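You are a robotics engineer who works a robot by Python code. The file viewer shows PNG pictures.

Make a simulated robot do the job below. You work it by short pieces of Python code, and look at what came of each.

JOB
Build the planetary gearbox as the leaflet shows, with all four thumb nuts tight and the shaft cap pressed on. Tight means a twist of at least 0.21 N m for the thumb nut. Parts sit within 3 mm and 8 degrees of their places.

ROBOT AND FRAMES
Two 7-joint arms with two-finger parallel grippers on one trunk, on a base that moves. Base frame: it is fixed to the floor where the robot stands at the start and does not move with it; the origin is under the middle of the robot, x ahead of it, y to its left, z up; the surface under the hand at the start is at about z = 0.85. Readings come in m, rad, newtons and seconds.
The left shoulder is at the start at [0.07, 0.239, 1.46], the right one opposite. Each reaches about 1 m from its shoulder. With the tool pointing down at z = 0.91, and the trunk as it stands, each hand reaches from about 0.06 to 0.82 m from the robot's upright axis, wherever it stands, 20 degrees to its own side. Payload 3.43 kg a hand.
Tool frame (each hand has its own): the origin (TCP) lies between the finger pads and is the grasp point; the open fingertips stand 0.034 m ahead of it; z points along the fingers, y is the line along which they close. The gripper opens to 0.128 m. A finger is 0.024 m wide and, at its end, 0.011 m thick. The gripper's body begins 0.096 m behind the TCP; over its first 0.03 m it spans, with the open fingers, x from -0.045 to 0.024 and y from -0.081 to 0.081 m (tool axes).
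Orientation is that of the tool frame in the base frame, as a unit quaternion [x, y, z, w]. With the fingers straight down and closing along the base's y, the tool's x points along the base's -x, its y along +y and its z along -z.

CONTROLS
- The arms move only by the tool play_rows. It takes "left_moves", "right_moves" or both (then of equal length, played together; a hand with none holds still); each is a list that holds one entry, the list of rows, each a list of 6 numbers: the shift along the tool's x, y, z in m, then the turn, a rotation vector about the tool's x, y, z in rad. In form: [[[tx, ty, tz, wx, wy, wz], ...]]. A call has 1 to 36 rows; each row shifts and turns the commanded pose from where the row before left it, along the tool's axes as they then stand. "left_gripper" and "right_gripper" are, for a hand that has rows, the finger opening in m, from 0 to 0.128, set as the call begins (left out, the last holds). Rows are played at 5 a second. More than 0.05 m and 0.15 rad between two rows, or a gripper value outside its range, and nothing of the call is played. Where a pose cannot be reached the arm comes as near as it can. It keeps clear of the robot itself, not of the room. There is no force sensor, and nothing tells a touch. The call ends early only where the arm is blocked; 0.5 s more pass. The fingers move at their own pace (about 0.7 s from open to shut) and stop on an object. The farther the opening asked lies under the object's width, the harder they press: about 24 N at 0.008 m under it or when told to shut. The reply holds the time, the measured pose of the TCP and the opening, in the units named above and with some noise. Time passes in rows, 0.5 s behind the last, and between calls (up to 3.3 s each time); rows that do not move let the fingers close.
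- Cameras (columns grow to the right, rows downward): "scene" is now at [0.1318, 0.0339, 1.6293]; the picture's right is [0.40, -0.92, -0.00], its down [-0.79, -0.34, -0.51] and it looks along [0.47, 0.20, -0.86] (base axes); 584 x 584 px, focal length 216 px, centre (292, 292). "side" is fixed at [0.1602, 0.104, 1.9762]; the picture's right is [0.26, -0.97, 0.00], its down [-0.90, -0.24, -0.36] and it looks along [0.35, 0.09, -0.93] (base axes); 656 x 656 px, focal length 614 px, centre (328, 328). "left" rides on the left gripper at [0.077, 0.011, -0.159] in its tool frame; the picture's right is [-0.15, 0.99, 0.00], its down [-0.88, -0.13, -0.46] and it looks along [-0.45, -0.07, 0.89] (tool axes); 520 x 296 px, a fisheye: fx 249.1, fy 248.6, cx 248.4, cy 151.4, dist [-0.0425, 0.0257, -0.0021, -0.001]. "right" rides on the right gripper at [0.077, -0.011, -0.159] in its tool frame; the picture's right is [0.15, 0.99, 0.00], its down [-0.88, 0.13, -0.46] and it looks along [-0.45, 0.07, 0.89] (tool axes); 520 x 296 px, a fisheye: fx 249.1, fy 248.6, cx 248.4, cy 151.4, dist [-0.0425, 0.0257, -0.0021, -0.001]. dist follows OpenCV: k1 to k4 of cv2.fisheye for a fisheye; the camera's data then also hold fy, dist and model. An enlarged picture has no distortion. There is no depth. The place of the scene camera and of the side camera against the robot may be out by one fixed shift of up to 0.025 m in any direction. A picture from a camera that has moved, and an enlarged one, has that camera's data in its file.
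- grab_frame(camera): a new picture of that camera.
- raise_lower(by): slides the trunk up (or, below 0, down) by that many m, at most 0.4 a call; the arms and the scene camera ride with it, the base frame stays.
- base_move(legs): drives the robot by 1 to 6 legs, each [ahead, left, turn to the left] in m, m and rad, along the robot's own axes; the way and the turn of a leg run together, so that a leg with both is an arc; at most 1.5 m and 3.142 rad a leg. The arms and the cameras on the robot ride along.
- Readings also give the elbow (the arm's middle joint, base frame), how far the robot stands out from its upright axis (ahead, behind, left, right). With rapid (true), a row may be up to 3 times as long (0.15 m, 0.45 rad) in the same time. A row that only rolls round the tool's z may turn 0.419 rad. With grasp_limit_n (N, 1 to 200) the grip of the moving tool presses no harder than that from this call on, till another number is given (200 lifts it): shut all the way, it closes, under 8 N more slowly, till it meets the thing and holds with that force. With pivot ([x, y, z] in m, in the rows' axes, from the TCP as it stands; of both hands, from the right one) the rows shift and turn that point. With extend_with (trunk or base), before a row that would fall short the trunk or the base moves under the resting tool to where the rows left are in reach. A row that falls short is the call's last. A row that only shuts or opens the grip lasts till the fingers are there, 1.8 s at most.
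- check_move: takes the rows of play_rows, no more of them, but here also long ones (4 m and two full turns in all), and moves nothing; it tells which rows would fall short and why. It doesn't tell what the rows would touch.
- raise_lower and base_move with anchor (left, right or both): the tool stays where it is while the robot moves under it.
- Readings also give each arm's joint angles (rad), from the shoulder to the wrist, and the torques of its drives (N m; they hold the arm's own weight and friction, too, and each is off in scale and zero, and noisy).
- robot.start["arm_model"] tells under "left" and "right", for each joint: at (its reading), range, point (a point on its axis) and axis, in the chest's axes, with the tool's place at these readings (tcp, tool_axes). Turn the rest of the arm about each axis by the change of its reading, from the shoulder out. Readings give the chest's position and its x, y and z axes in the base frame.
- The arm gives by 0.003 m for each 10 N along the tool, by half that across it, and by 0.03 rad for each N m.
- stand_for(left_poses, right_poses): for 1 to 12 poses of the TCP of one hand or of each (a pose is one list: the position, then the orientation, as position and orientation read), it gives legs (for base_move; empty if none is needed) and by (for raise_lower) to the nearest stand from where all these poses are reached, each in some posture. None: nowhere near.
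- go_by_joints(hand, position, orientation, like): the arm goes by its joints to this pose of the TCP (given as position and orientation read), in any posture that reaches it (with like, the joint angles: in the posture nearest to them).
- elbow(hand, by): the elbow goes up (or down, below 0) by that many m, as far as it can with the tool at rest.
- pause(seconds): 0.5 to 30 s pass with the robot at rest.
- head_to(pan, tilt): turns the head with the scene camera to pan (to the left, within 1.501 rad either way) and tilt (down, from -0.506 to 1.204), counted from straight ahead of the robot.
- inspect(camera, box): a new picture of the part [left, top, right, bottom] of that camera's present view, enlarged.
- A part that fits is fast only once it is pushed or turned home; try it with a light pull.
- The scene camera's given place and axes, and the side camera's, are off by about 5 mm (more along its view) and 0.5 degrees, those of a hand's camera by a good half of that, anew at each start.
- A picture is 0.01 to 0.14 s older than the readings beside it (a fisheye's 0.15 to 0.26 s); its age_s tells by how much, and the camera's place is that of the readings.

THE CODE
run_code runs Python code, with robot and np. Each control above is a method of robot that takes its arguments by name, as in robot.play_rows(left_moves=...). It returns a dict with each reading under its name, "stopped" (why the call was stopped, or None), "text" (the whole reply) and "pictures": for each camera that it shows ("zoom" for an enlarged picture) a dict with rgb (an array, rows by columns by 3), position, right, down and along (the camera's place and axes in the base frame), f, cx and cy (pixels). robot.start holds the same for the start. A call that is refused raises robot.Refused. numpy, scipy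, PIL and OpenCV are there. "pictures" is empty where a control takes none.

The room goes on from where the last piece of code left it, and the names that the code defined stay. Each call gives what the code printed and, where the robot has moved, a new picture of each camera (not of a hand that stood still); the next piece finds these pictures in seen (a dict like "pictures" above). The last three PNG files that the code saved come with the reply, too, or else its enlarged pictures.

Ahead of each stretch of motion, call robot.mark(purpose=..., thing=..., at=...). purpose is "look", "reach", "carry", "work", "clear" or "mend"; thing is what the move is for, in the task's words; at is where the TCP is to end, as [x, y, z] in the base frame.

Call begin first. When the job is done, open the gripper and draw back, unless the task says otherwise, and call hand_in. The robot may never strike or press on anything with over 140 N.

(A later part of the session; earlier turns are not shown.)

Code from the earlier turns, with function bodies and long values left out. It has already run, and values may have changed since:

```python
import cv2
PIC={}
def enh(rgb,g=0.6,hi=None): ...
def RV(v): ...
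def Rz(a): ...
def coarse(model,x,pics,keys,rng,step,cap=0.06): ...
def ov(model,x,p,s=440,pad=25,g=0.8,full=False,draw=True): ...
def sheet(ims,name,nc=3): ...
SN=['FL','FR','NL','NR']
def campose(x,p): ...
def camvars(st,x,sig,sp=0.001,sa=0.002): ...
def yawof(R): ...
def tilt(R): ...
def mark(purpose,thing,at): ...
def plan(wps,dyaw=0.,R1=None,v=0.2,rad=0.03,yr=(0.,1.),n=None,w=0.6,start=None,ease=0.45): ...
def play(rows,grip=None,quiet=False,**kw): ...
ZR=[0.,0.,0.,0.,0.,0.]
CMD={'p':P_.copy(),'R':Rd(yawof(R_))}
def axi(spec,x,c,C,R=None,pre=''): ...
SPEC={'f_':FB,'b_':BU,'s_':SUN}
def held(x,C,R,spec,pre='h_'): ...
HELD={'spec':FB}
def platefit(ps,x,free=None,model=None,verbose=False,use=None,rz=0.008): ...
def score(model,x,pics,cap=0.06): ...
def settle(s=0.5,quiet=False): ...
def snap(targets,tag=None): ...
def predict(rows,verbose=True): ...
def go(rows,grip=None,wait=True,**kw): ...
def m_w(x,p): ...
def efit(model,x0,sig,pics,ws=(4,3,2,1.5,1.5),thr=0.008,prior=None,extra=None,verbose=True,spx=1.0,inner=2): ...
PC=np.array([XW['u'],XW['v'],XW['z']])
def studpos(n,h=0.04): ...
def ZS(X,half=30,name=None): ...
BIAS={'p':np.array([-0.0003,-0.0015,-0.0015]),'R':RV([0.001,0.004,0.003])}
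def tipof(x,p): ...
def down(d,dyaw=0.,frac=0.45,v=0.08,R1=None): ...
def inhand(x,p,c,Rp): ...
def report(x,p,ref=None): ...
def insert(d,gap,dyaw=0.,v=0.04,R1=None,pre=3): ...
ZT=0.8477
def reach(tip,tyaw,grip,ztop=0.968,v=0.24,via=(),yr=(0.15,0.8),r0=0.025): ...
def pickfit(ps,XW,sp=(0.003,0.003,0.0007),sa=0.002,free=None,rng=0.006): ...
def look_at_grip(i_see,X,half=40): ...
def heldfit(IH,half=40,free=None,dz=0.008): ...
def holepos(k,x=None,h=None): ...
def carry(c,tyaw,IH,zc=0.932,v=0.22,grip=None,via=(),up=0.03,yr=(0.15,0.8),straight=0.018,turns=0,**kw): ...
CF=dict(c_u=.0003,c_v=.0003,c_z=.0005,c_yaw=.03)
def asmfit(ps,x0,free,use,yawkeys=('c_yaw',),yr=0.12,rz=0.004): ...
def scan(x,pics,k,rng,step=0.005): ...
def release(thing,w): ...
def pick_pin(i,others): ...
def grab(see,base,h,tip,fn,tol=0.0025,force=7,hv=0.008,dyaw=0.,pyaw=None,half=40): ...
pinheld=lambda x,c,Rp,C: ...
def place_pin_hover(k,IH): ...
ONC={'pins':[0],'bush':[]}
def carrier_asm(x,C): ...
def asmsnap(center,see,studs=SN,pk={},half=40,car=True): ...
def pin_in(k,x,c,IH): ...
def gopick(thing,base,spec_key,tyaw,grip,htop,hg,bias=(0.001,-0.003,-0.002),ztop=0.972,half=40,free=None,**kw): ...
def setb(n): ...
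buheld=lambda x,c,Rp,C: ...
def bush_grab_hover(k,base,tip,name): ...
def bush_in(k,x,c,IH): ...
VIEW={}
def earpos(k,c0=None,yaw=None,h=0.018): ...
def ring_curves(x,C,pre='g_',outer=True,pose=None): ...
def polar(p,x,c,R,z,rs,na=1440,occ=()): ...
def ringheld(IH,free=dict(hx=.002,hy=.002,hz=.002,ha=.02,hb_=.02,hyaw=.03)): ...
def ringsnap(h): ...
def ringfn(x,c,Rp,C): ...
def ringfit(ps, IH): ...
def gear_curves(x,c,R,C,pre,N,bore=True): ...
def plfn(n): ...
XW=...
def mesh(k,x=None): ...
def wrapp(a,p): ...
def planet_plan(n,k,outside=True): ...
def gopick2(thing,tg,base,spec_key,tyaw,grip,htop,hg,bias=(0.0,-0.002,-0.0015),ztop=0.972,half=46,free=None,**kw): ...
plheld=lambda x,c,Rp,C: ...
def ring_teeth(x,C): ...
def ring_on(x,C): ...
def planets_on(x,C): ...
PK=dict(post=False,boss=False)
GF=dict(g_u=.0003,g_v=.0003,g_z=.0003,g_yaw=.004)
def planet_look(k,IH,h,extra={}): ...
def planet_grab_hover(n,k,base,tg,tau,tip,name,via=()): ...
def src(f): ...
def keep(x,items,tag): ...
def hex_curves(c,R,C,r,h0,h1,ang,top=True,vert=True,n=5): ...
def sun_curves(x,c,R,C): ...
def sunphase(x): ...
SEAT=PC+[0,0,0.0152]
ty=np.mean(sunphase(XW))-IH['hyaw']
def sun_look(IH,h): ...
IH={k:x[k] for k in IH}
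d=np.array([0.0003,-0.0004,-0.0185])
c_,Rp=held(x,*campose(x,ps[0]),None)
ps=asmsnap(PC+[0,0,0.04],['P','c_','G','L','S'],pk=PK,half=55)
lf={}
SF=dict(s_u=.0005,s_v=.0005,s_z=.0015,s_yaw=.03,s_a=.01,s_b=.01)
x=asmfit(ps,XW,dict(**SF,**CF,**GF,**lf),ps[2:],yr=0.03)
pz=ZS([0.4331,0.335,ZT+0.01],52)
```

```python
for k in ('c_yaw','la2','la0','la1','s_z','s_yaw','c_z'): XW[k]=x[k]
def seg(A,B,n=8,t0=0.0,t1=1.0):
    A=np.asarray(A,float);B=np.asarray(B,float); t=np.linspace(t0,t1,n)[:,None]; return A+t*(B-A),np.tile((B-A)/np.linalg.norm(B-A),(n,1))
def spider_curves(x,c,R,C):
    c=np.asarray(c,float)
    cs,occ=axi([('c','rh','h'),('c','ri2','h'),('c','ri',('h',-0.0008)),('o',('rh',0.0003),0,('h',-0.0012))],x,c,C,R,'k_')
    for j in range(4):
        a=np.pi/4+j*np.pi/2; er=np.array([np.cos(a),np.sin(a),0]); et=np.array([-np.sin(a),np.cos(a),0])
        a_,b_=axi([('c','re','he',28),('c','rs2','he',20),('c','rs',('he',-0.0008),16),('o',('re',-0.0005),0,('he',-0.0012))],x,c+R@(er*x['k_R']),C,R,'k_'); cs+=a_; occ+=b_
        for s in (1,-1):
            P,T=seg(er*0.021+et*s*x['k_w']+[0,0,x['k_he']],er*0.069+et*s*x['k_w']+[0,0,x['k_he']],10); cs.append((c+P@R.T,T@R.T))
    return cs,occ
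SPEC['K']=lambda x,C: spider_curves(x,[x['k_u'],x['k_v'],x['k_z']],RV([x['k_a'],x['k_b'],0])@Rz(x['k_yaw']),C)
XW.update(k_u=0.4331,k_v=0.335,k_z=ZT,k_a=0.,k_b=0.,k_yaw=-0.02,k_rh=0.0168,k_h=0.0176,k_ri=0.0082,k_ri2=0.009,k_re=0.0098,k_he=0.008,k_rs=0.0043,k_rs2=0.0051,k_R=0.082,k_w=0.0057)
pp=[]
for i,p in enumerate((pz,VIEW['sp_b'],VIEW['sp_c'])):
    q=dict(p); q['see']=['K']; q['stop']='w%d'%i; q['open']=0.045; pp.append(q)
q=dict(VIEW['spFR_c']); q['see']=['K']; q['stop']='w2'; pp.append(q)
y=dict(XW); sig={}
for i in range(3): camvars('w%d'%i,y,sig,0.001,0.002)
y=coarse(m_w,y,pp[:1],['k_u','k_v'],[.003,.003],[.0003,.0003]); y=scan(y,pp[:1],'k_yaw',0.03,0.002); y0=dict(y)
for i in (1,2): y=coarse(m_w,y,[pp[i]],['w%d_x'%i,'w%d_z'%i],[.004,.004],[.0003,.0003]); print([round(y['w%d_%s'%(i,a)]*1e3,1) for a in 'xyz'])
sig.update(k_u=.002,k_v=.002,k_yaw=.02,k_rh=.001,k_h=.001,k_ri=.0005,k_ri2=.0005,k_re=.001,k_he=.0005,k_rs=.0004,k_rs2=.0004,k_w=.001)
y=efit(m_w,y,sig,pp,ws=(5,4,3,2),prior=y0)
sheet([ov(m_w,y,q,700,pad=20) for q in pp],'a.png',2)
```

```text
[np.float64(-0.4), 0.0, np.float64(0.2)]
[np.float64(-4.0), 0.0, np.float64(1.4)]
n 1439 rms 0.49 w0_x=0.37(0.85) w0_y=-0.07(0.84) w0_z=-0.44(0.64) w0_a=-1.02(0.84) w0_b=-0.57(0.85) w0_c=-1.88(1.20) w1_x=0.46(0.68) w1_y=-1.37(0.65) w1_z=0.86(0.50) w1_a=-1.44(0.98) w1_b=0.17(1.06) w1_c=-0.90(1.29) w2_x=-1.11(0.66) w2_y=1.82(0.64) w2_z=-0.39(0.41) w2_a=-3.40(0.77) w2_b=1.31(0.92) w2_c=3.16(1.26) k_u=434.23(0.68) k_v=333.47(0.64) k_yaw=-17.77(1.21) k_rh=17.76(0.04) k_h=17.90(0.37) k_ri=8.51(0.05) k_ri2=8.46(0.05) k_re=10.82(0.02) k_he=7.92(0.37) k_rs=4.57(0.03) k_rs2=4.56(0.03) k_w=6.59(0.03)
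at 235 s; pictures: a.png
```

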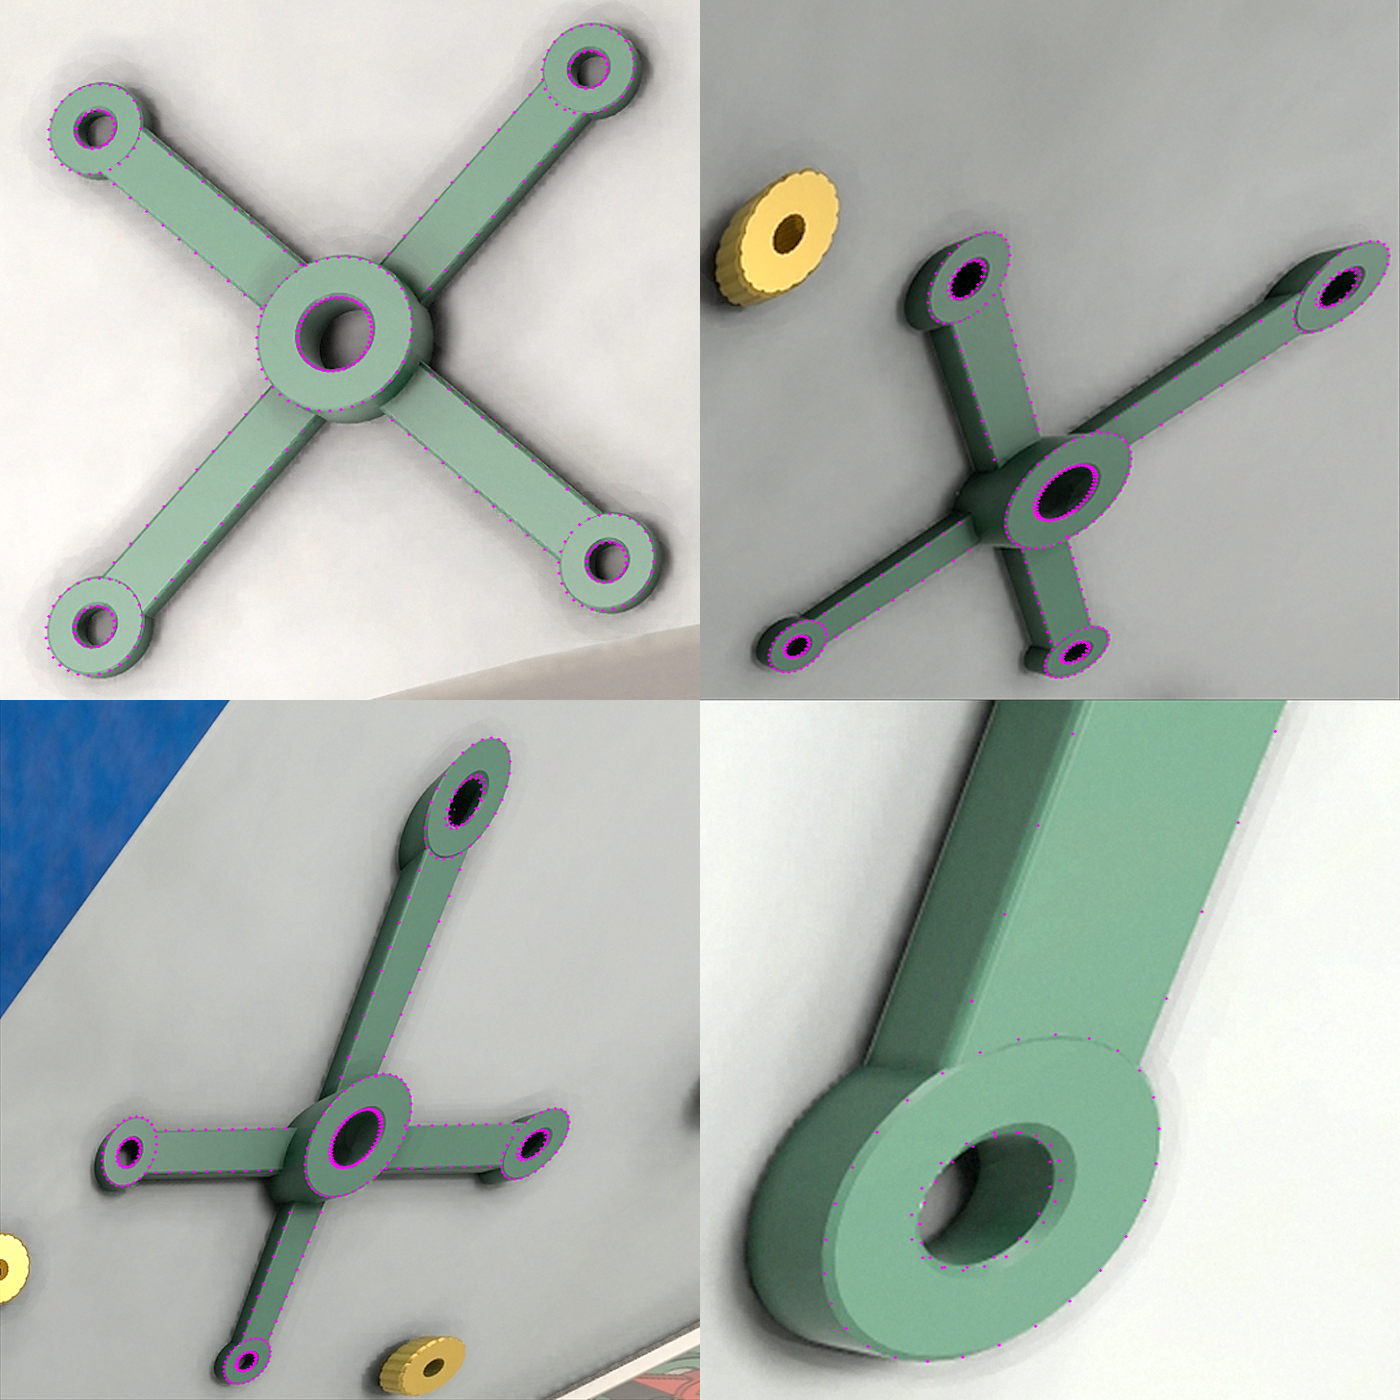

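```python
for k in y:
    if k.startswith('k_'): XW[k]=y[k]
XW.update(k_ri=0.0084,k_ri2=0.0093,k_rs=0.0044,k_rs2=0.0053,k_h=0.018,k_he=0.008)
def reach_rows(tip,tyaw,ztop=0.968,v=0.24,via=(),yr=(0.15,0.8),r0=0.025,bias=np.array([0,-0.002,-0.0015])):
    e=np.asarray(tip,float)+[0,0,0.034]-bias; c0=CMD['p']; zt=max(ztop,e[2]+0.01,c0[2]+0.01)
    wp=[[c0[0],c0[1],zt]]+[[a[0],a[1],zt] for a in via]+[[e[0],e[1],zt],e]
    return plan(wp,dyaw=tyaw-yawof(CMD['R']),v=v,rad=[min(r0,(zt-c0[2])*0.6)]+[0.06]*len(via)+[min(0.07,(zt-e[2])*0.9)],yr=yr,w=0.72)
for nm,X,yws in [('sp',[0.434,0.3335,ZT+0.03],(0,90)),('nut2',[0.3665,0.2131,ZT+0.026],(0,60,120)),('nut3',[0.5541,0.3337,ZT+0.026],(0,60,120)),('nut4',[0.5297,0.4595,ZT+0.026],(0,60,120))]:
    for yw in yws:
        rows=reach_rows(X,np.radians(yw),ztop=0.995,via=[(0.49,0.0)],r0=0.012); print(nm,yw); predict(rows); print('   ',robot.check_move(right_moves=[rows])['text'][:420])
```

```text
sp 0
rows 19 elbow min v -0.424 min z 1.088 end [0.479 0.001 1.088] q [ 0.58  0.19 -1.37  1.94  0.63 -1.83  1.78]
    every row is in reach
sp 90
rows 20 elbow min v -0.424 min z 1.089 end [0.481 0.001 1.089] q [ 0.59  0.19 -1.37  1.94  0.64 -1.83  0.21]
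    every row is in reach
nut2 0
rows 17 elbow min v -0.424 min z 1.085 end [ 0.457 -0.11   1.085] q [ 0.49  0.43 -1.5   2.27  0.54 -1.83  1.91]
    right hand would fall short: row 12 (row 12: joint 4 at its end (1 is at the shoulder); short by 0.048 m and 0.0 rad; another posture of the arm reaches the last pose; with extend_with the robot looks for a place from which the rows are in reach)
nut2 60
rows 17 elbow min v -0.424 min z 1.085 end [ 0.456 -0.11   1.085] q [ 0.48  0.43 -1.49  2.27  0.54 -1.83  0.86]
    right hand would fall short: row 12 (row 12: joint 4 at its end (1 is at the shoulder); short by 0.048 m and 0.105 rad; another posture of the arm reaches the last pose; with extend_with the robot looks for a place from which the rows are in reach)
nut2 120
rows 26 elbow min v -0.424 min z 1.082 end [ 0.451 -0.111  1.082] q [ 0.47  0.43 -1.47  2.27  0.53 -1.84 -0.21]
    right hand would fall short: row 17 (row 17: joint 4 at its end (1 is at the shoulder); short by 0.011 m and 0.052 rad; another posture of the arm reaches the last pose; with extend_with the robot looks for a place from which the rows are in reach)
nut3 0
rows 19 elbow min v -0.424 min z 1.099 end [0.495 0.    1.099] q [ 0.61  0.19 -1.14  1.72  0.64 -1.78  1.46]
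    every row is in reach
nut3 60
rows 19 elbow min v -0.424 min z 1.115 end [ 0.515 -0.005  1.115] q [ 0.67  0.22 -1.23  1.72  0.71 -1.73  0.48]
    every row is in reach
nut3 120
rows 26 elbow min v -0.424 min z 1.132 end [ 0.533 -0.007  1.132] q [ 0.74  0.24 -1.31  1.72  0.77 -1.68 -0.51]
    every row is in reach
nut4 0
rows 22 elbow min v -0.424 min z 1.109 end [0.487 0.121 1.121] q [ 0.69 -0.08 -1.22  1.41  0.63 -1.72  1.51]
    every row is in reach
nut4 60
rows 22 elbow min v -0.424 min z 1.123 end [0.505 0.119 1.134] q [ 0.75 -0.07 -1.3   1.41  0.7  -1.67  0.52]
    every row is in reach
nut4 120
rows 26 elbow min v -0.424 min z 1.141 end [0.524 0.118 1.153] q [ 0.82 -0.05 -1.4   1.41  0.79 -1.61 -0.46]
    every row is in reach
at 235 s; pictures: scene, side
```

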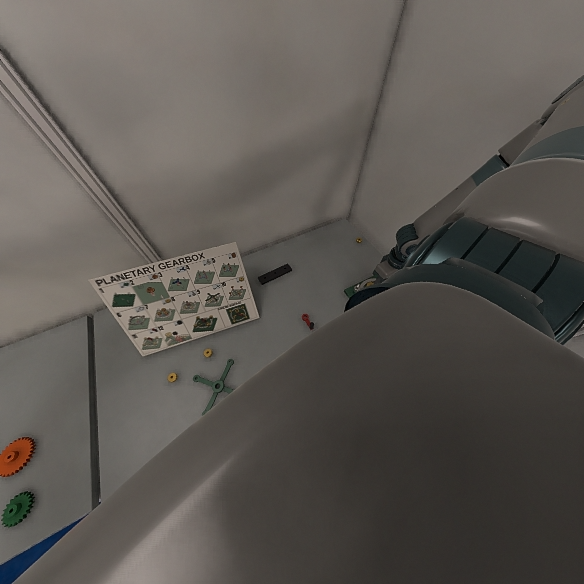

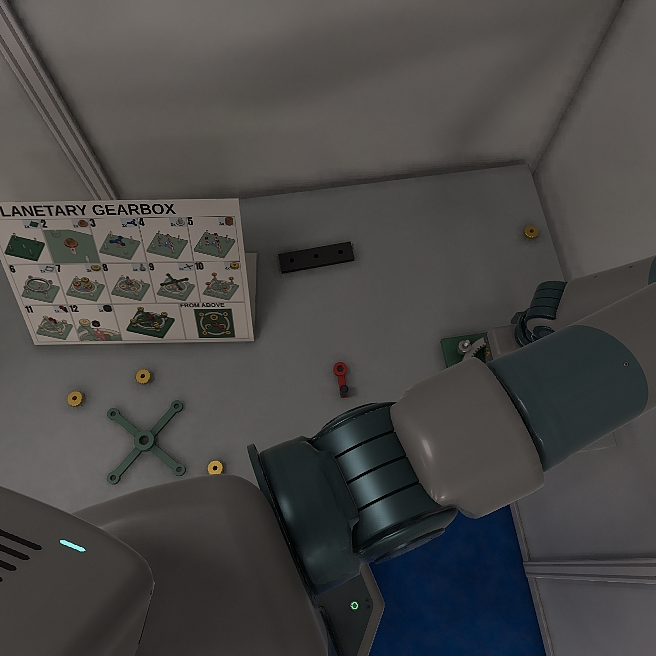

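```python
SP=np.array([XW['k_u'],XW['k_v'],ZT])
def spsnap(c,yaw,see):
    ps=snap([(c+[0,0,0.015],40)]+[(c+Rz(yaw+np.pi/4+j*np.pi/2)@[0.075,0,0.008],34) for j in range(4)])
    for p in ps: p['see']=see
    return ps
mark('reach','spider',SP+[0,0,0.0435])
BIAS['p']=np.array([0,-0.002,-0.0015]); BIAS['R']=RV([0.001,0.002,0.0])
r=reach(SP+[0,0,0.029],XW['k_yaw'],None,ztop=0.995,via=[(0.49,0.0)],r0=0.025)
ps=spsnap(SP,XW['k_yaw'],['K'])
x=pickfit(ps,XW,sp=(.003,.003,.002),sa=0.004,free={'k_yaw':0.001,'k_ri':.0003,'k_ri2':.0003,'k_rs':.0003,'k_rs2':.0003,'k_re':.0003,'k_rh':.0003,'k_w':.0003,'k_h':.0003}); tip,Rt_=tipof(x,ps[0]); print('tip - part',(tip-SP)*1e3,'yaw',np.degrees(yawof(Rt_)-x['k_yaw']),'tilt',tilt(Rt_)*1e3)
sheet([ov(m_w,x,p,500,full=True) for p in ps],'a.png')
```

```text
rows 19 elbow min v -0.425 min z 1.090 end [0.482 0.001 1.09 ] q [ 0.59  0.19 -1.38  1.94  0.64 -1.82  1.8 ]
t 240.3 cmd [0.4342 0.3355 0.9122] read-cmd mm [ 1.5 -2.1 -0.6] yaw -1.0 rot mrad [-2.  2. -4.] open 0.0522
   elbow [0.552 0.017 1.153] chest z 1.4388 q [0.841, 0.204, -1.653, 1.941, 0.82, -1.623, 2.026] tau [17.46, -1.87, 8.51, 6.0, 0.01, -0.05, -0.07]
fit n 320 rms 0.39 score 0.94 cam [1.5, -0.2, 0.3, -4.2, -3.9, -2.0] k_yaw=-17.65 k_ri=8.40 k_ri2=9.19 k_rs=4.40 k_rs2=5.18 k_re=10.92 k_rh=17.92 k_w=6.63 k_h=18.17
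tip - part [ 2.2033 -1.1843 29.6041] yaw -0.12399923610544354 tilt [-3.2196 -1.8801]
at 240 s; pictures: scene, right, side, a.png
```

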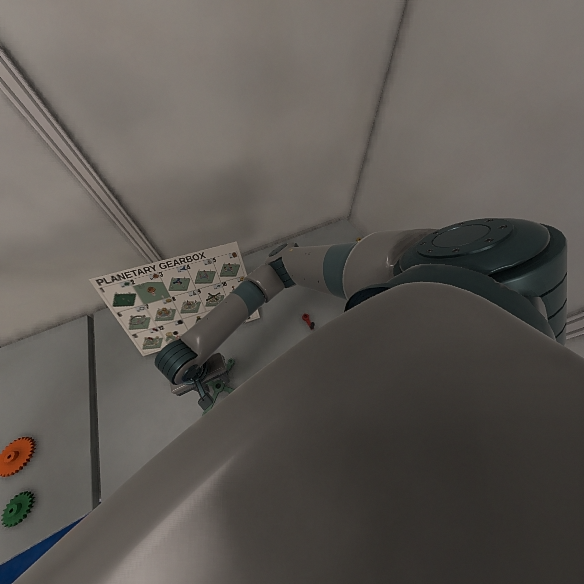

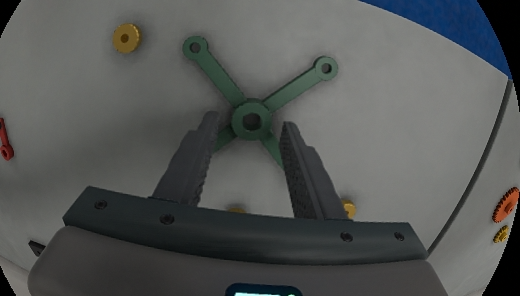

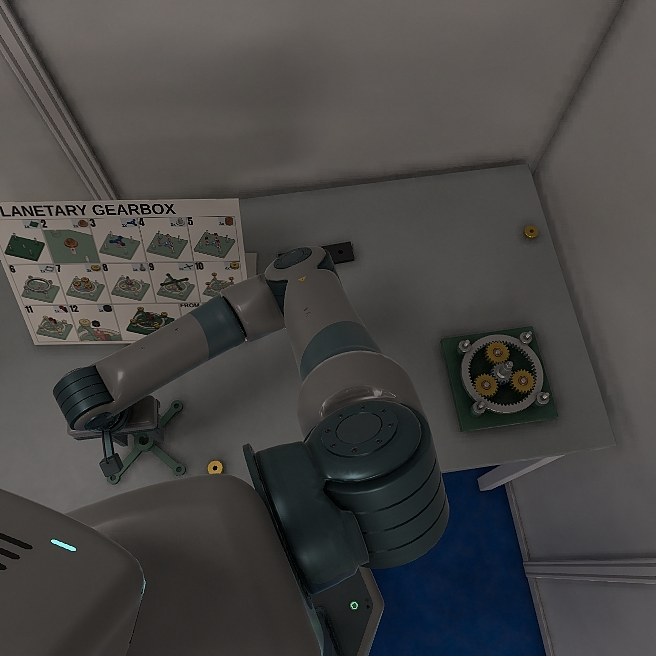

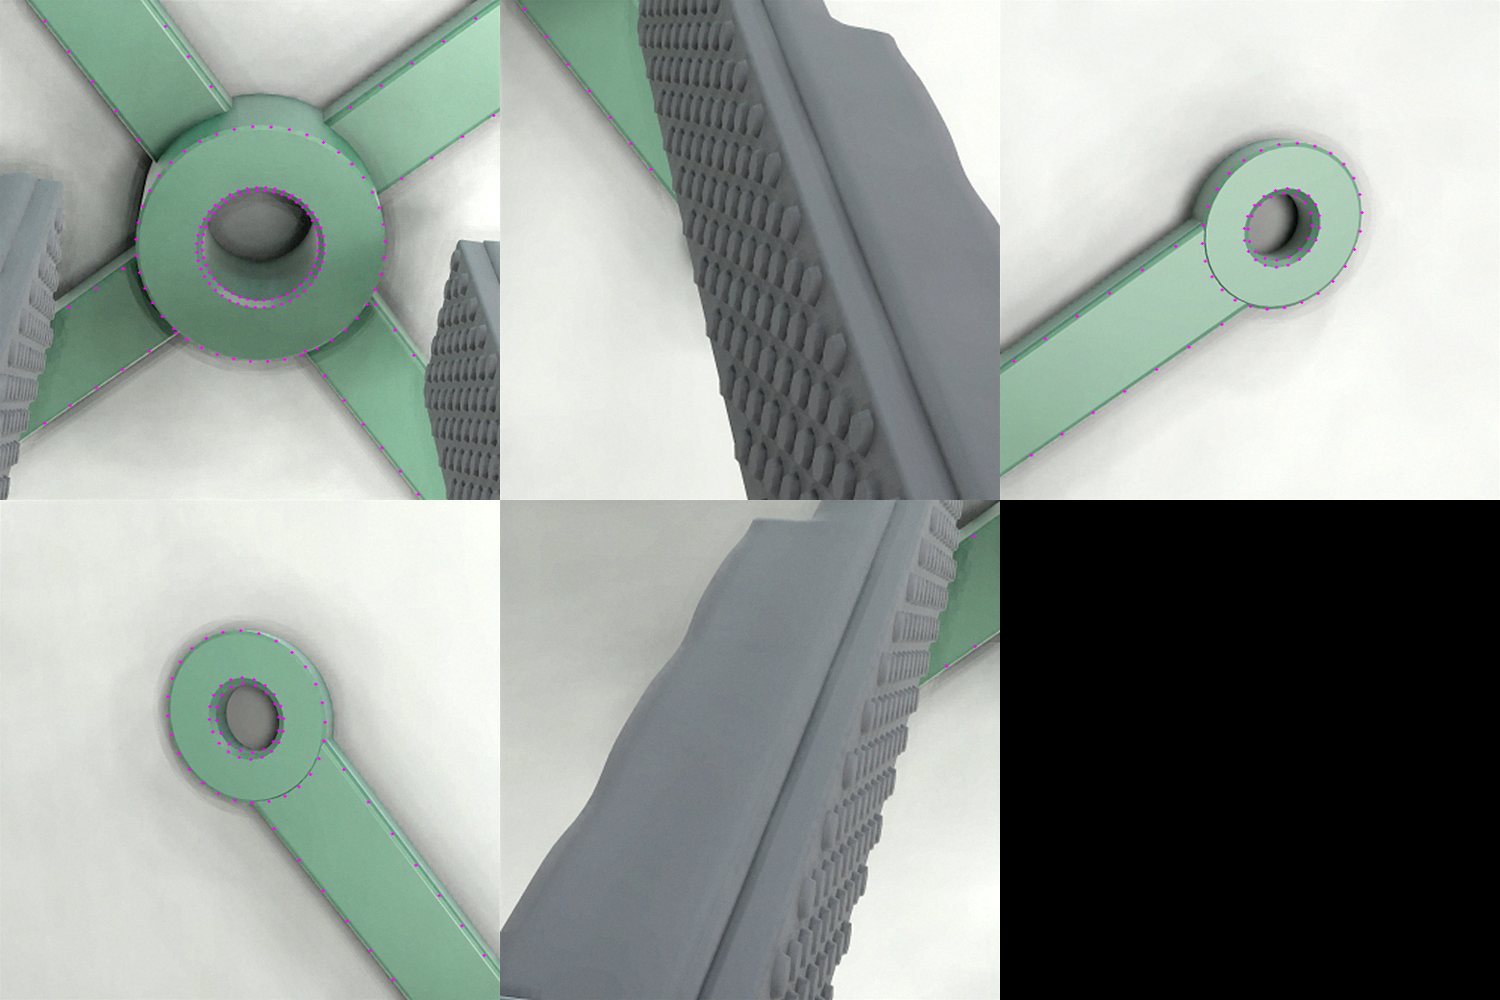

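```python
for k in ('k_ri','k_ri2','k_rs','k_rs2','k_re','k_rh','k_w','k_h'): XW[k]=x[k]
vv=keep(x,[('nut2',[0.3665,0.2131,ZT+0.007],22)],'f')
pg=ZS(PC+[0,0,0.025],56)
r=go(down(np.array([-0.0016,0.0009,0.0100-(tip-SP)[2]])),grip=0.046)
ps=spsnap(SP,XW['k_yaw'],['K'])
x=pickfit(ps,XW,sp=(.003,.003,.002),sa=0.004,rng=0.003); tip,Rt_=tipof(x,ps[0]); print('tip - part',(tip-SP)*1e3,'yaw',np.degrees(yawof(Rt_)-x['k_yaw']),'tilt',tilt(Rt_)*1e3)
assert np.linalg.norm((tip-SP)[:2])<0.002 and 0.0083<(tip-SP)[2]<0.0115
BIAS['p']=tip+[0,0,0.034]-CMD['p']; IH=inhand(x,ps[0],SP,Rz(x['k_yaw'])); print(IH); IH['hy']=0.; HELD['fn']=spider_curves
r=play([ZR],grip=0.0,grasp_limit_n=7)
def spheld(IH):
    Rt=BIAS['R']@CMD['R']; c=CMD['p']+BIAS['p']+Rt@[IH['hx'],IH['hy'],IH['hz']]
    ps=spsnap(c,yawof(Rt)+IH['hyaw'],['H']); y=dict(XW,**IH); y0=dict(y)
    y=efit(m_w,y,dict(hx=.002,hy=.002,hz=.001,ha=.01,hb_=.02,hyaw=.02),ps,ws=(5,3,2,1.5),prior=y0); print('score',score(m_w,y,ps))
    return {k:y[k] for k in IH},[ov(m_w,y,ps[i],500,full=True) for i in (0,2,3)]
IH,ims=spheld(IH); sheet(ims+[cv2.resize(enh(pg['rgb'],0.8),(500,500))],'a.png',2)
```

```text
rows 3 elbow min v 0.017 min z 1.146 end [0.546 0.017 1.146] q [ 0.82  0.2  -1.67  1.9   0.79 -1.59  2.01]
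t 242.2 cmd [0.4326 0.3364 0.8926] read-cmd mm [ 0.5 -1.3 -2.4] yaw -1.0 rot mrad [-2.  2. -4.] open 0.0462
   elbow [0.545 0.015 1.145] chest z 1.4388 q [0.815, 0.202, -1.67, 1.901, 0.789, -1.59, 2.007] tau [16.95, -1.99, 8.07, 6.52, 0.1, -0.12, -0.1]
fit n 251 rms 0.51 score 0.81 cam [0.8, -1.5, -0.4, -2.3, -0.9, -3.5] 
tip - part [-0.6194 -1.2412  9.0295] yaw -0.20099999963724846 tilt [-1.2803  1.132 ]
{'hx': np.float64(-0.0006027884596435103), 'hy': np.float64(0.0012658498354962086), 'hz': np.float64(0.04302722049259741), 'ha': np.float64(-0.0013041243295139721), 'hb_': np.float64(-0.001104534419340713), 'hyaw': np.float64(0.00350739156410702)}
t 242.7 cmd [0.4326 0.3364 0.8926] read-cmd mm [ 0.4 -1.2 -2.3] yaw -1.0 rot mrad [-3.  3. -2.] open 0.0434
   elbow [0.545 0.015 1.145] chest z 1.4388 q [0.815, 0.202, -1.669, 1.899, 0.791, -1.592, 2.007] tau [18.18, -2.98, 8.27, 5.65, 0.0, -0.12, -0.1]
n 293 rms 0.45 hx=-0.17(0.02) hy=-0.01(0.02) hz=42.41(0.07) ha=-1.55(1.34) hb_=-1.67(1.54) hyaw=1.11(0.36)
score 0.9134271396661623
at 243 s; pictures: scene, right, side, a.png
```

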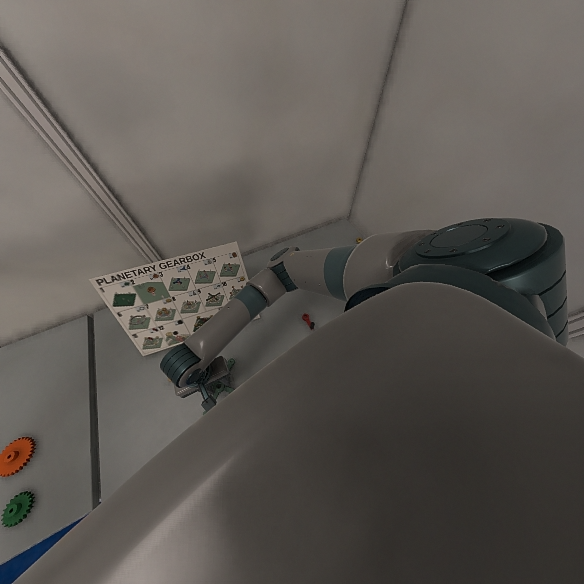

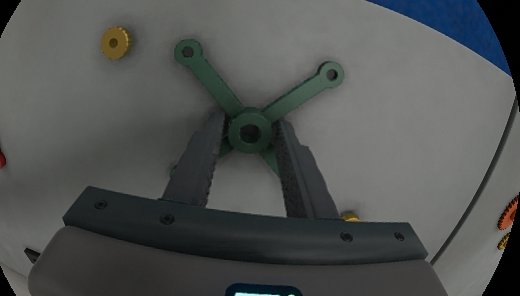

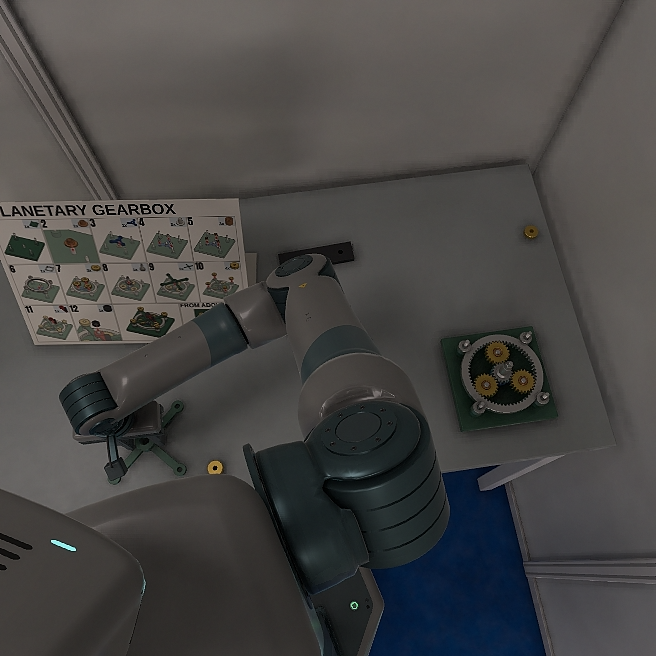

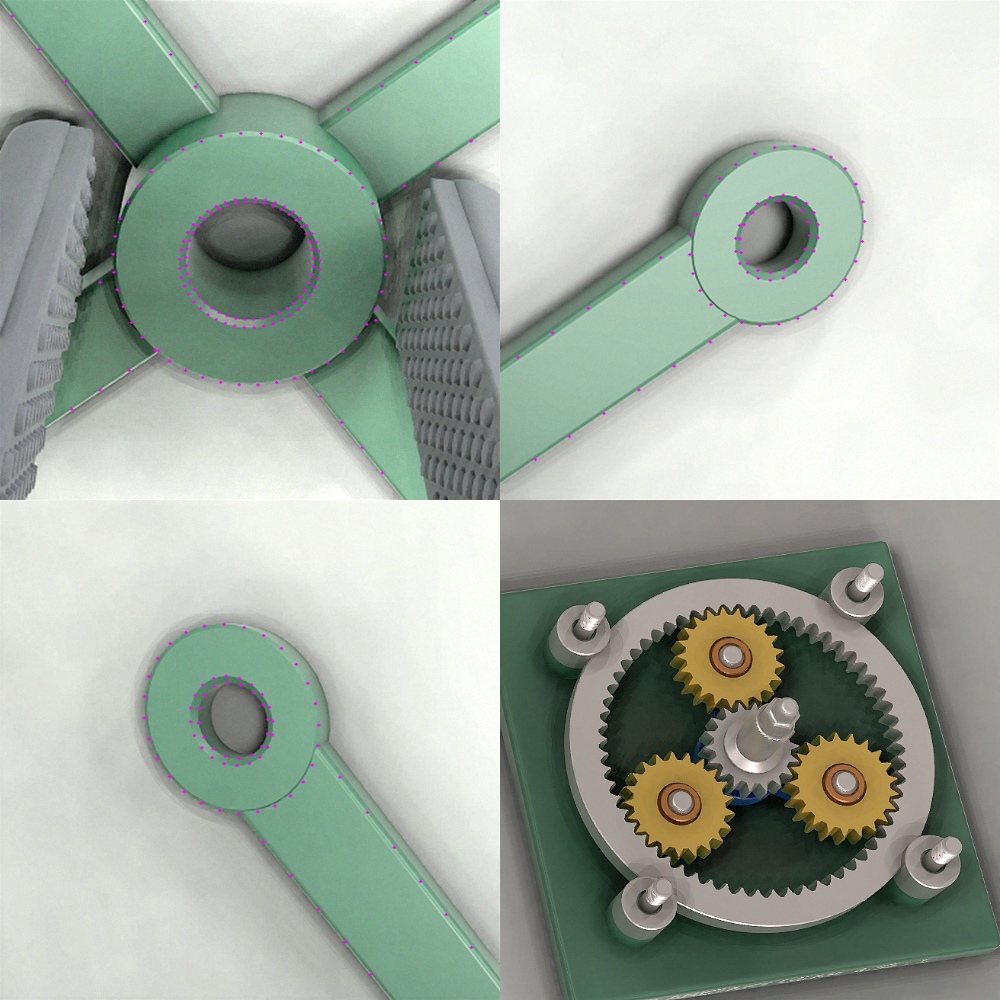

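```python
mark('mend','spider',CMD['p']+[0,0,0.0018])
r=play(plan([CMD['p']+[0,0,0.0019]],n=2,ease=0),grip=0.047,quiet=True,grasp_limit_n=200)
settle(quiet=True)
IH['hz']+=0.0019; IH,ims=spheld(IH)
assert IH['hz']>0.0433
r=play([ZR],grip=0.0,grasp_limit_n=7)
IH,ims=spheld(IH); sheet(ims,'a.png')
```

```text
n 295 rms 0.41 hx=0.22(0.02) hy=-0.46(0.02) hz=45.17(0.07) ha=3.29(1.33) hb_=4.40(1.47) hyaw=0.83(0.36)
score 0.915685893167016
t 245.3 cmd [0.4326 0.3364 0.8945] read-cmd mm [ 0.5 -2.3 -1.8] yaw -1.0 rot mrad [ 0.  2. -4.] open 0.0358
   elbow [0.546 0.016 1.145] chest z 1.4387 q [0.817, 0.204, -1.667, 1.906, 0.789, -1.593, 2.009] tau [17.81, -2.67, 8.48, 6.07, 0.01, 0.01, -0.18]
n 302 rms 0.44 hx=0.19(0.02) hy=-0.05(0.02) hz=44.81(0.06) ha=-0.42(1.25) hb_=1.20(1.24) hyaw=1.15(0.32)
score 0.9084089769362945
at 245 s; pictures: scene, right, side, a.png
```

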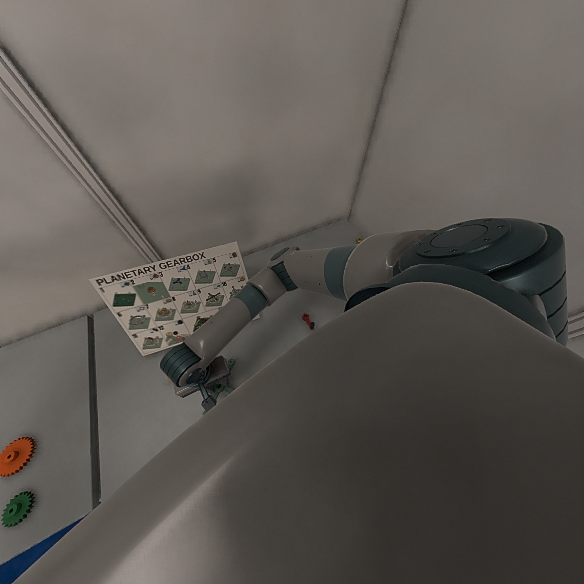

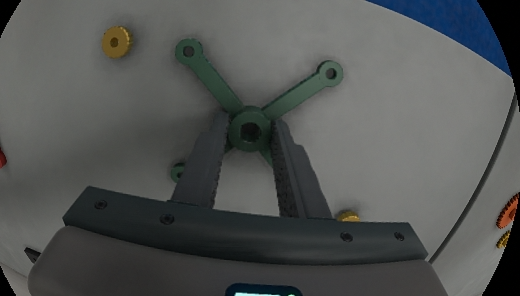

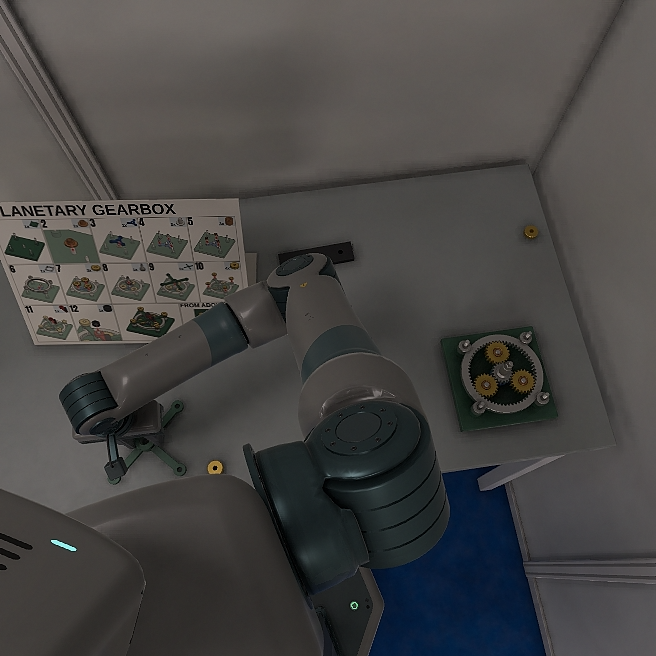

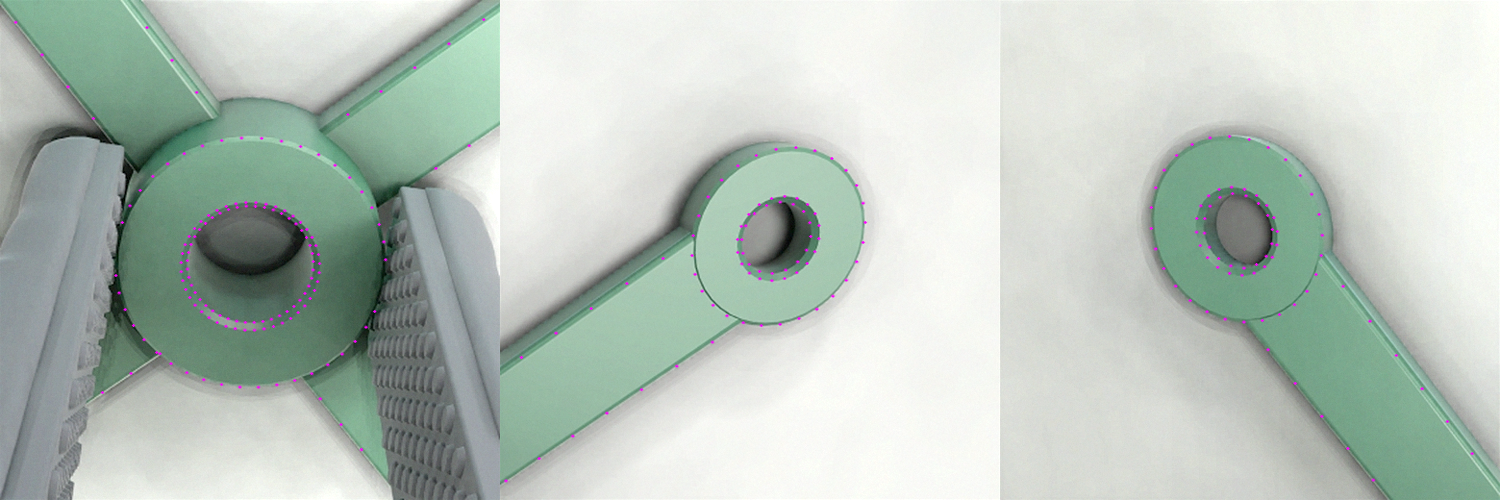

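```python
KSEAT=PC+[0,0,0.0335]
mark('carry','spider',KSEAT+[0,0,IH['hz']])
BIAS['p']=np.array([0.0,-0.0025,-0.002]); BIAS['R']=RV([0.001,0.002,0.0])
r=carry([PC[0],PC[1],0.9445],XW['yaw']-IH['hyaw'],IH,zc=0.96,up=0.025,via=[(0.505,0.0)],grasp_limit_n=22,straight=0.015)
def sp_look(IH,h):
    ps=snap([(PC+[0,0,h+0.012],45),(PC+[0,0,0.016],68)]+[(studpos(n,(h+0.04)/2),50) for n in SN])
    for p in ps: p['see']=['P','G','L','A','S','H']; p['pk']=PK
    x=platefit(ps[2:],dict(XW,**IH),None,model=m_w,rz=0.004,use=ps[2:]); st=ps[0]['stop']; sig={}; pr=dict(x); camvars(st,pr,sig,0.004,0.005)
    free=dict(hx=.001,hy=.0005,hz=.0007,ha=.008,hb_=.015,hyaw=.01,s_u=.0004,s_v=.0004,s_a=.005,s_b=.005,s_yaw=.02,c_yaw=.01,la0=.03,la1=.03,la2=.03)
    sig.update(free); x=efit(m_w,x,sig,ps,ws=(3,2,1.5),prior=pr,verbose=False)
    print('  all: n',x['_n'],'rms %.2f'%x['_rms'],'score %.2f'%score(m_w,x,ps),' '.join('%s=%.2f'%(k,x[k]*1e3) for k in free))
    c,Rp,t_,Rt_=report(x,ps[0],KSEAT); e=XW['yaw']-np.arctan2(Rp[1,0],Rp[0,0]); print('turn by mrad',e*1e3)
    sheet([ov(m_w,x,p,500,full=True) for p in ps],'a.png'); return ps,x,c,e,t_,Rt_
ps,x,c,e,t_,Rt_=sp_look(IH,0.079)
```

```text
rows 21 elbow min v -0.433 min z 1.149 end [ 0.284 -0.433  1.497] q [ 0.75  1.84 -1.71  2.12  1.17 -0.68  0.71]
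t 251.3 cmd [ 0.4593 -0.3197  0.9913] read-cmd mm [ 1.8 -2.3 -1.1] yaw 0.2 rot mrad [-0. -2. -2.] open 0.0355
   elbow [ 0.279 -0.437  1.491] chest z 1.44 q [0.82, 1.838, -1.763, 2.121, 1.152, -0.698, 0.723] tau [1.79, 17.2, 6.77, 1.98, -0.06, -0.08, -0.15]
fit n 1245 rms 0.46 scores [0.677, 0.677, 0.677] cam [2.0, -1.4, -1.1, -1.6, -4.6, -1.6] 
  all: n 3184 rms 0.45 score 0.67 hx=0.28 hy=-0.04 hz=44.82 ha=-1.01 hb_=-0.13 hyaw=1.52 s_u=459.35 s_v=-322.73 s_a=1.76 s_b=1.04 s_yaw=397.26 c_yaw=-22.26 la0=208.82 la1=-101.46 la2=-98.81
s152 tool yaw 0.06 tilt [ 0.8 -3.3] | part - ref mm [ 2.86 -1.91 44.85] part axis [-3.5 -1.8] part yaw 0.15 | tcp-cmd [ 2.7 -4.4 -2.9]
turn by mrad 1.2270199503469528
at 251 s; pictures: scene, right, side, a.png
```

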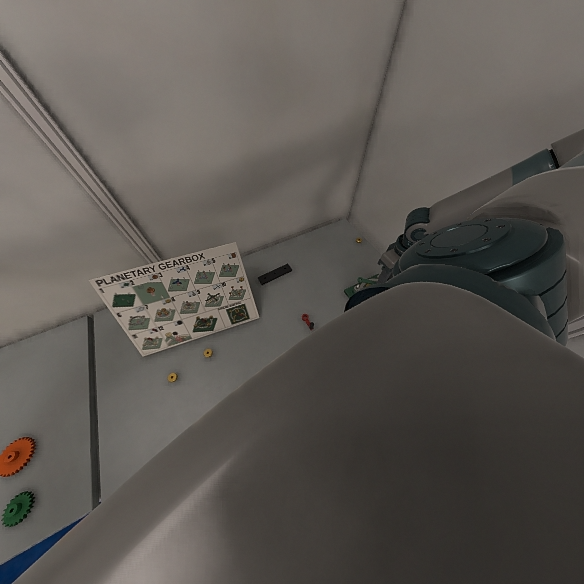

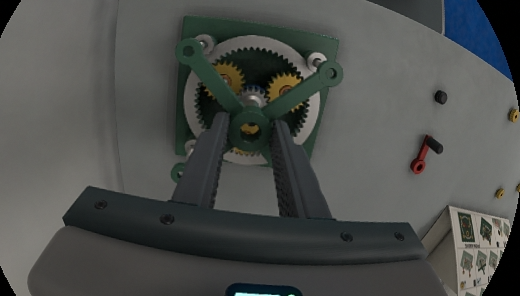

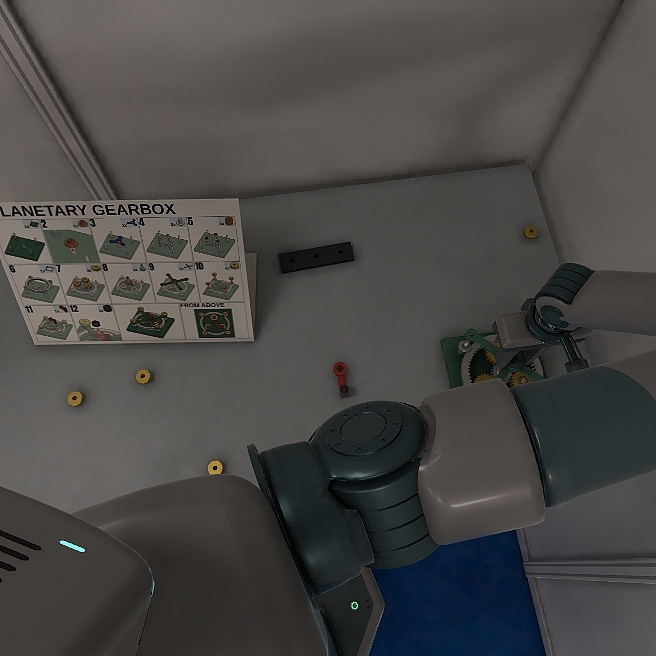

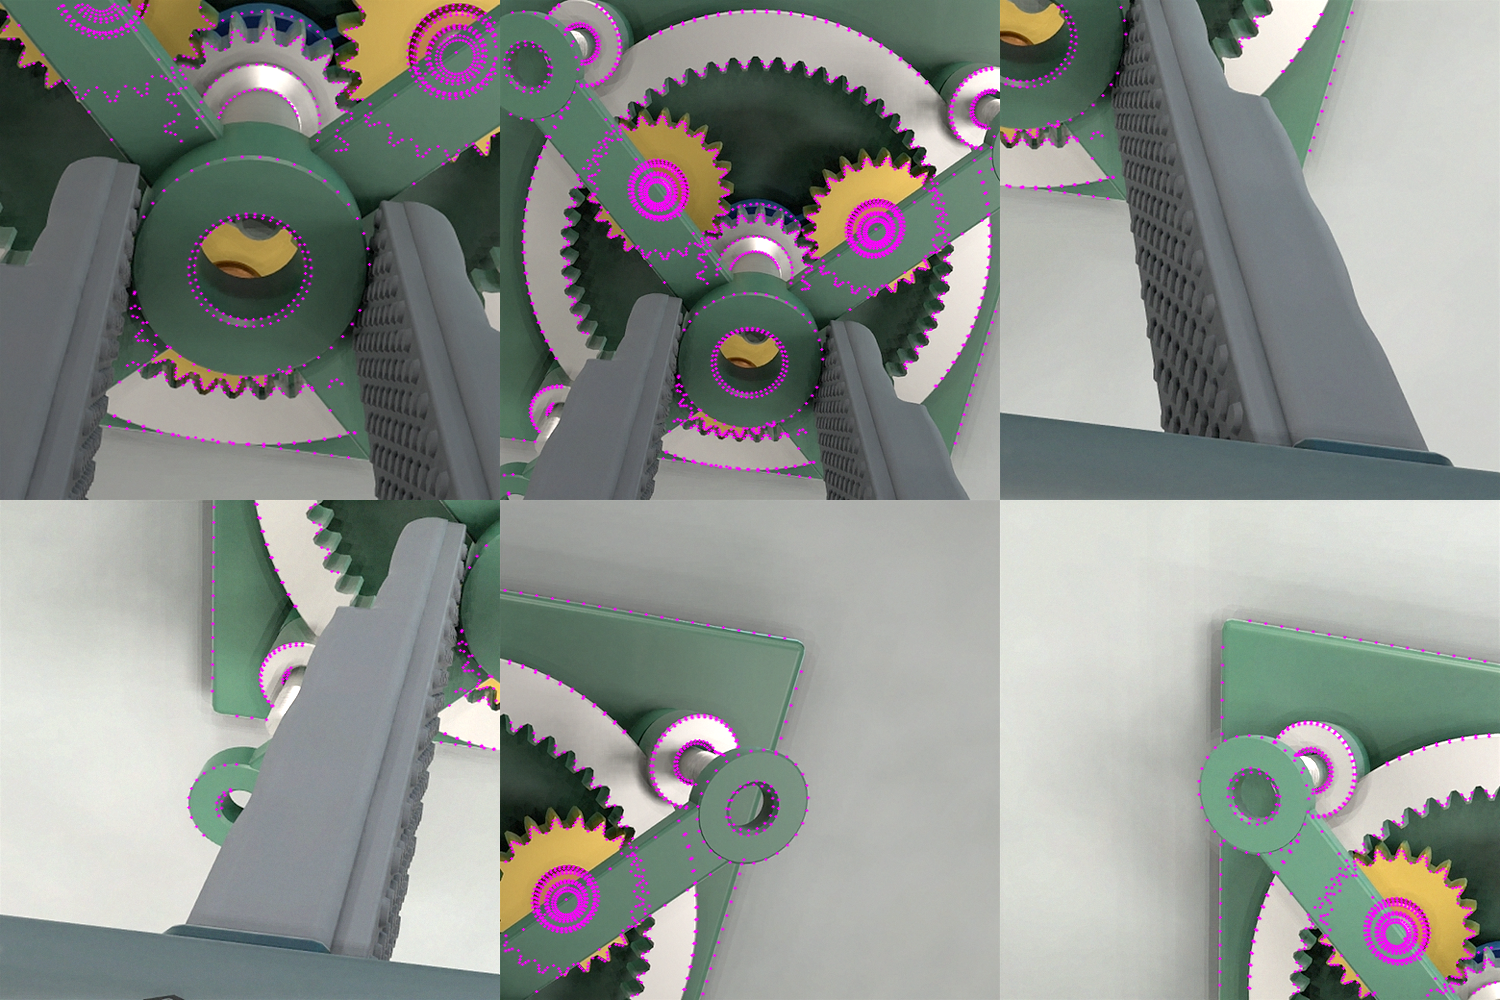

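```python
_sc0=spider_curves
def spider_curves(x,c,R,C):
    cs,occ=_sc0(x,c,R,C); c=np.asarray(c,float)
    for j in range(4):
        a=np.pi/4+j*np.pi/2; er=np.array([np.cos(a),np.sin(a),0])
        for rr in np.arange(0.022,0.072,0.006): occ.append(('cyl',c+R@(er*rr),0.0068,-0.0005,0.0062))
    return cs,occ
HELD['fn']=spider_curves
ps,x,c,e,t_,Rt_=sp_look(IH,0.079)
IH={k:x[k] for k in IH}
d=KSEAT-c; print(d*1e3)
r=go(insert(np.array([d[0]*0.72,d[1]*0.65,-0.0128]),0.003,dyaw=0,v=0.02))
ps,x,c,e,t_,Rt_=sp_look(IH,0.066)
```

```text
fit n 1155 rms 0.46 scores [0.926, 0.926, 0.926] cam [2.0, -1.4, -1.2, -1.3, -4.9, -1.6] 
  all: n 2910 rms 0.44 score 0.94 hx=0.29 hy=-0.04 hz=44.82 ha=-1.27 hb_=-0.20 hyaw=1.49 s_u=459.37 s_v=-322.73 s_a=1.63 s_b=0.50 s_yaw=397.37 c_yaw=-22.47 la0=209.38 la1=-101.77 la2=-98.97
s152 tool yaw 0.06 tilt [ 0.6 -3.4] | part - ref mm [ 2.86 -1.89 44.84] part axis [-3.6 -1.8] part yaw 0.14 | tcp-cmd [ 2.7 -4.4 -2.9]
turn by mrad 1.3209650378073816
[ -2.8565   1.8875 -44.8412]
rows 6 elbow min v -0.439 min z 1.483 end [ 0.287 -0.439  1.483] q [ 0.82  1.81 -1.79  2.11  1.12 -0.67  0.76]
t 253.4 cmd [ 0.4572 -0.3185  0.9785] read-cmd mm [ 1.  -2.5 -0.9] yaw 0.2 rot mrad [-0. -2. -2.] open 0.0355
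   elbow [ 0.285 -0.437  1.485] chest z 1.44 q [0.812, 1.813, -1.789, 2.11, 1.11, -0.674, 0.761] tau [1.87, 17.61, 6.55, 1.85, 0.01, -0.09, -0.16]
fit n 946 rms 0.44 scores [0.929, 0.929, 0.929] cam [0.7, -0.5, -0.6, -2.2, -3.8, -1.6] 
  all: n 2510 rms 0.44 score 0.94 hx=0.27 hy=-0.02 hz=44.78 ha=-0.93 hb_=-1.00 hyaw=1.34 s_u=459.31 s_v=-322.69 s_a=-0.85 s_b=4.63 s_yaw=398.86 c_yaw=-22.44 la0=211.82 la1=-92.80 la2=-99.55
s154 tool yaw 0.05 tilt [-0.9 -2.4] | part - ref mm [-0.61  0.2  32.61] part axis [-3.4 -0.1] part yaw 0.13 | tcp-cmd [ 1.3 -3.5 -2.4]
turn by mrad 1.5801646226469326
at 253 s; pictures: scene, right, side, a.png
```

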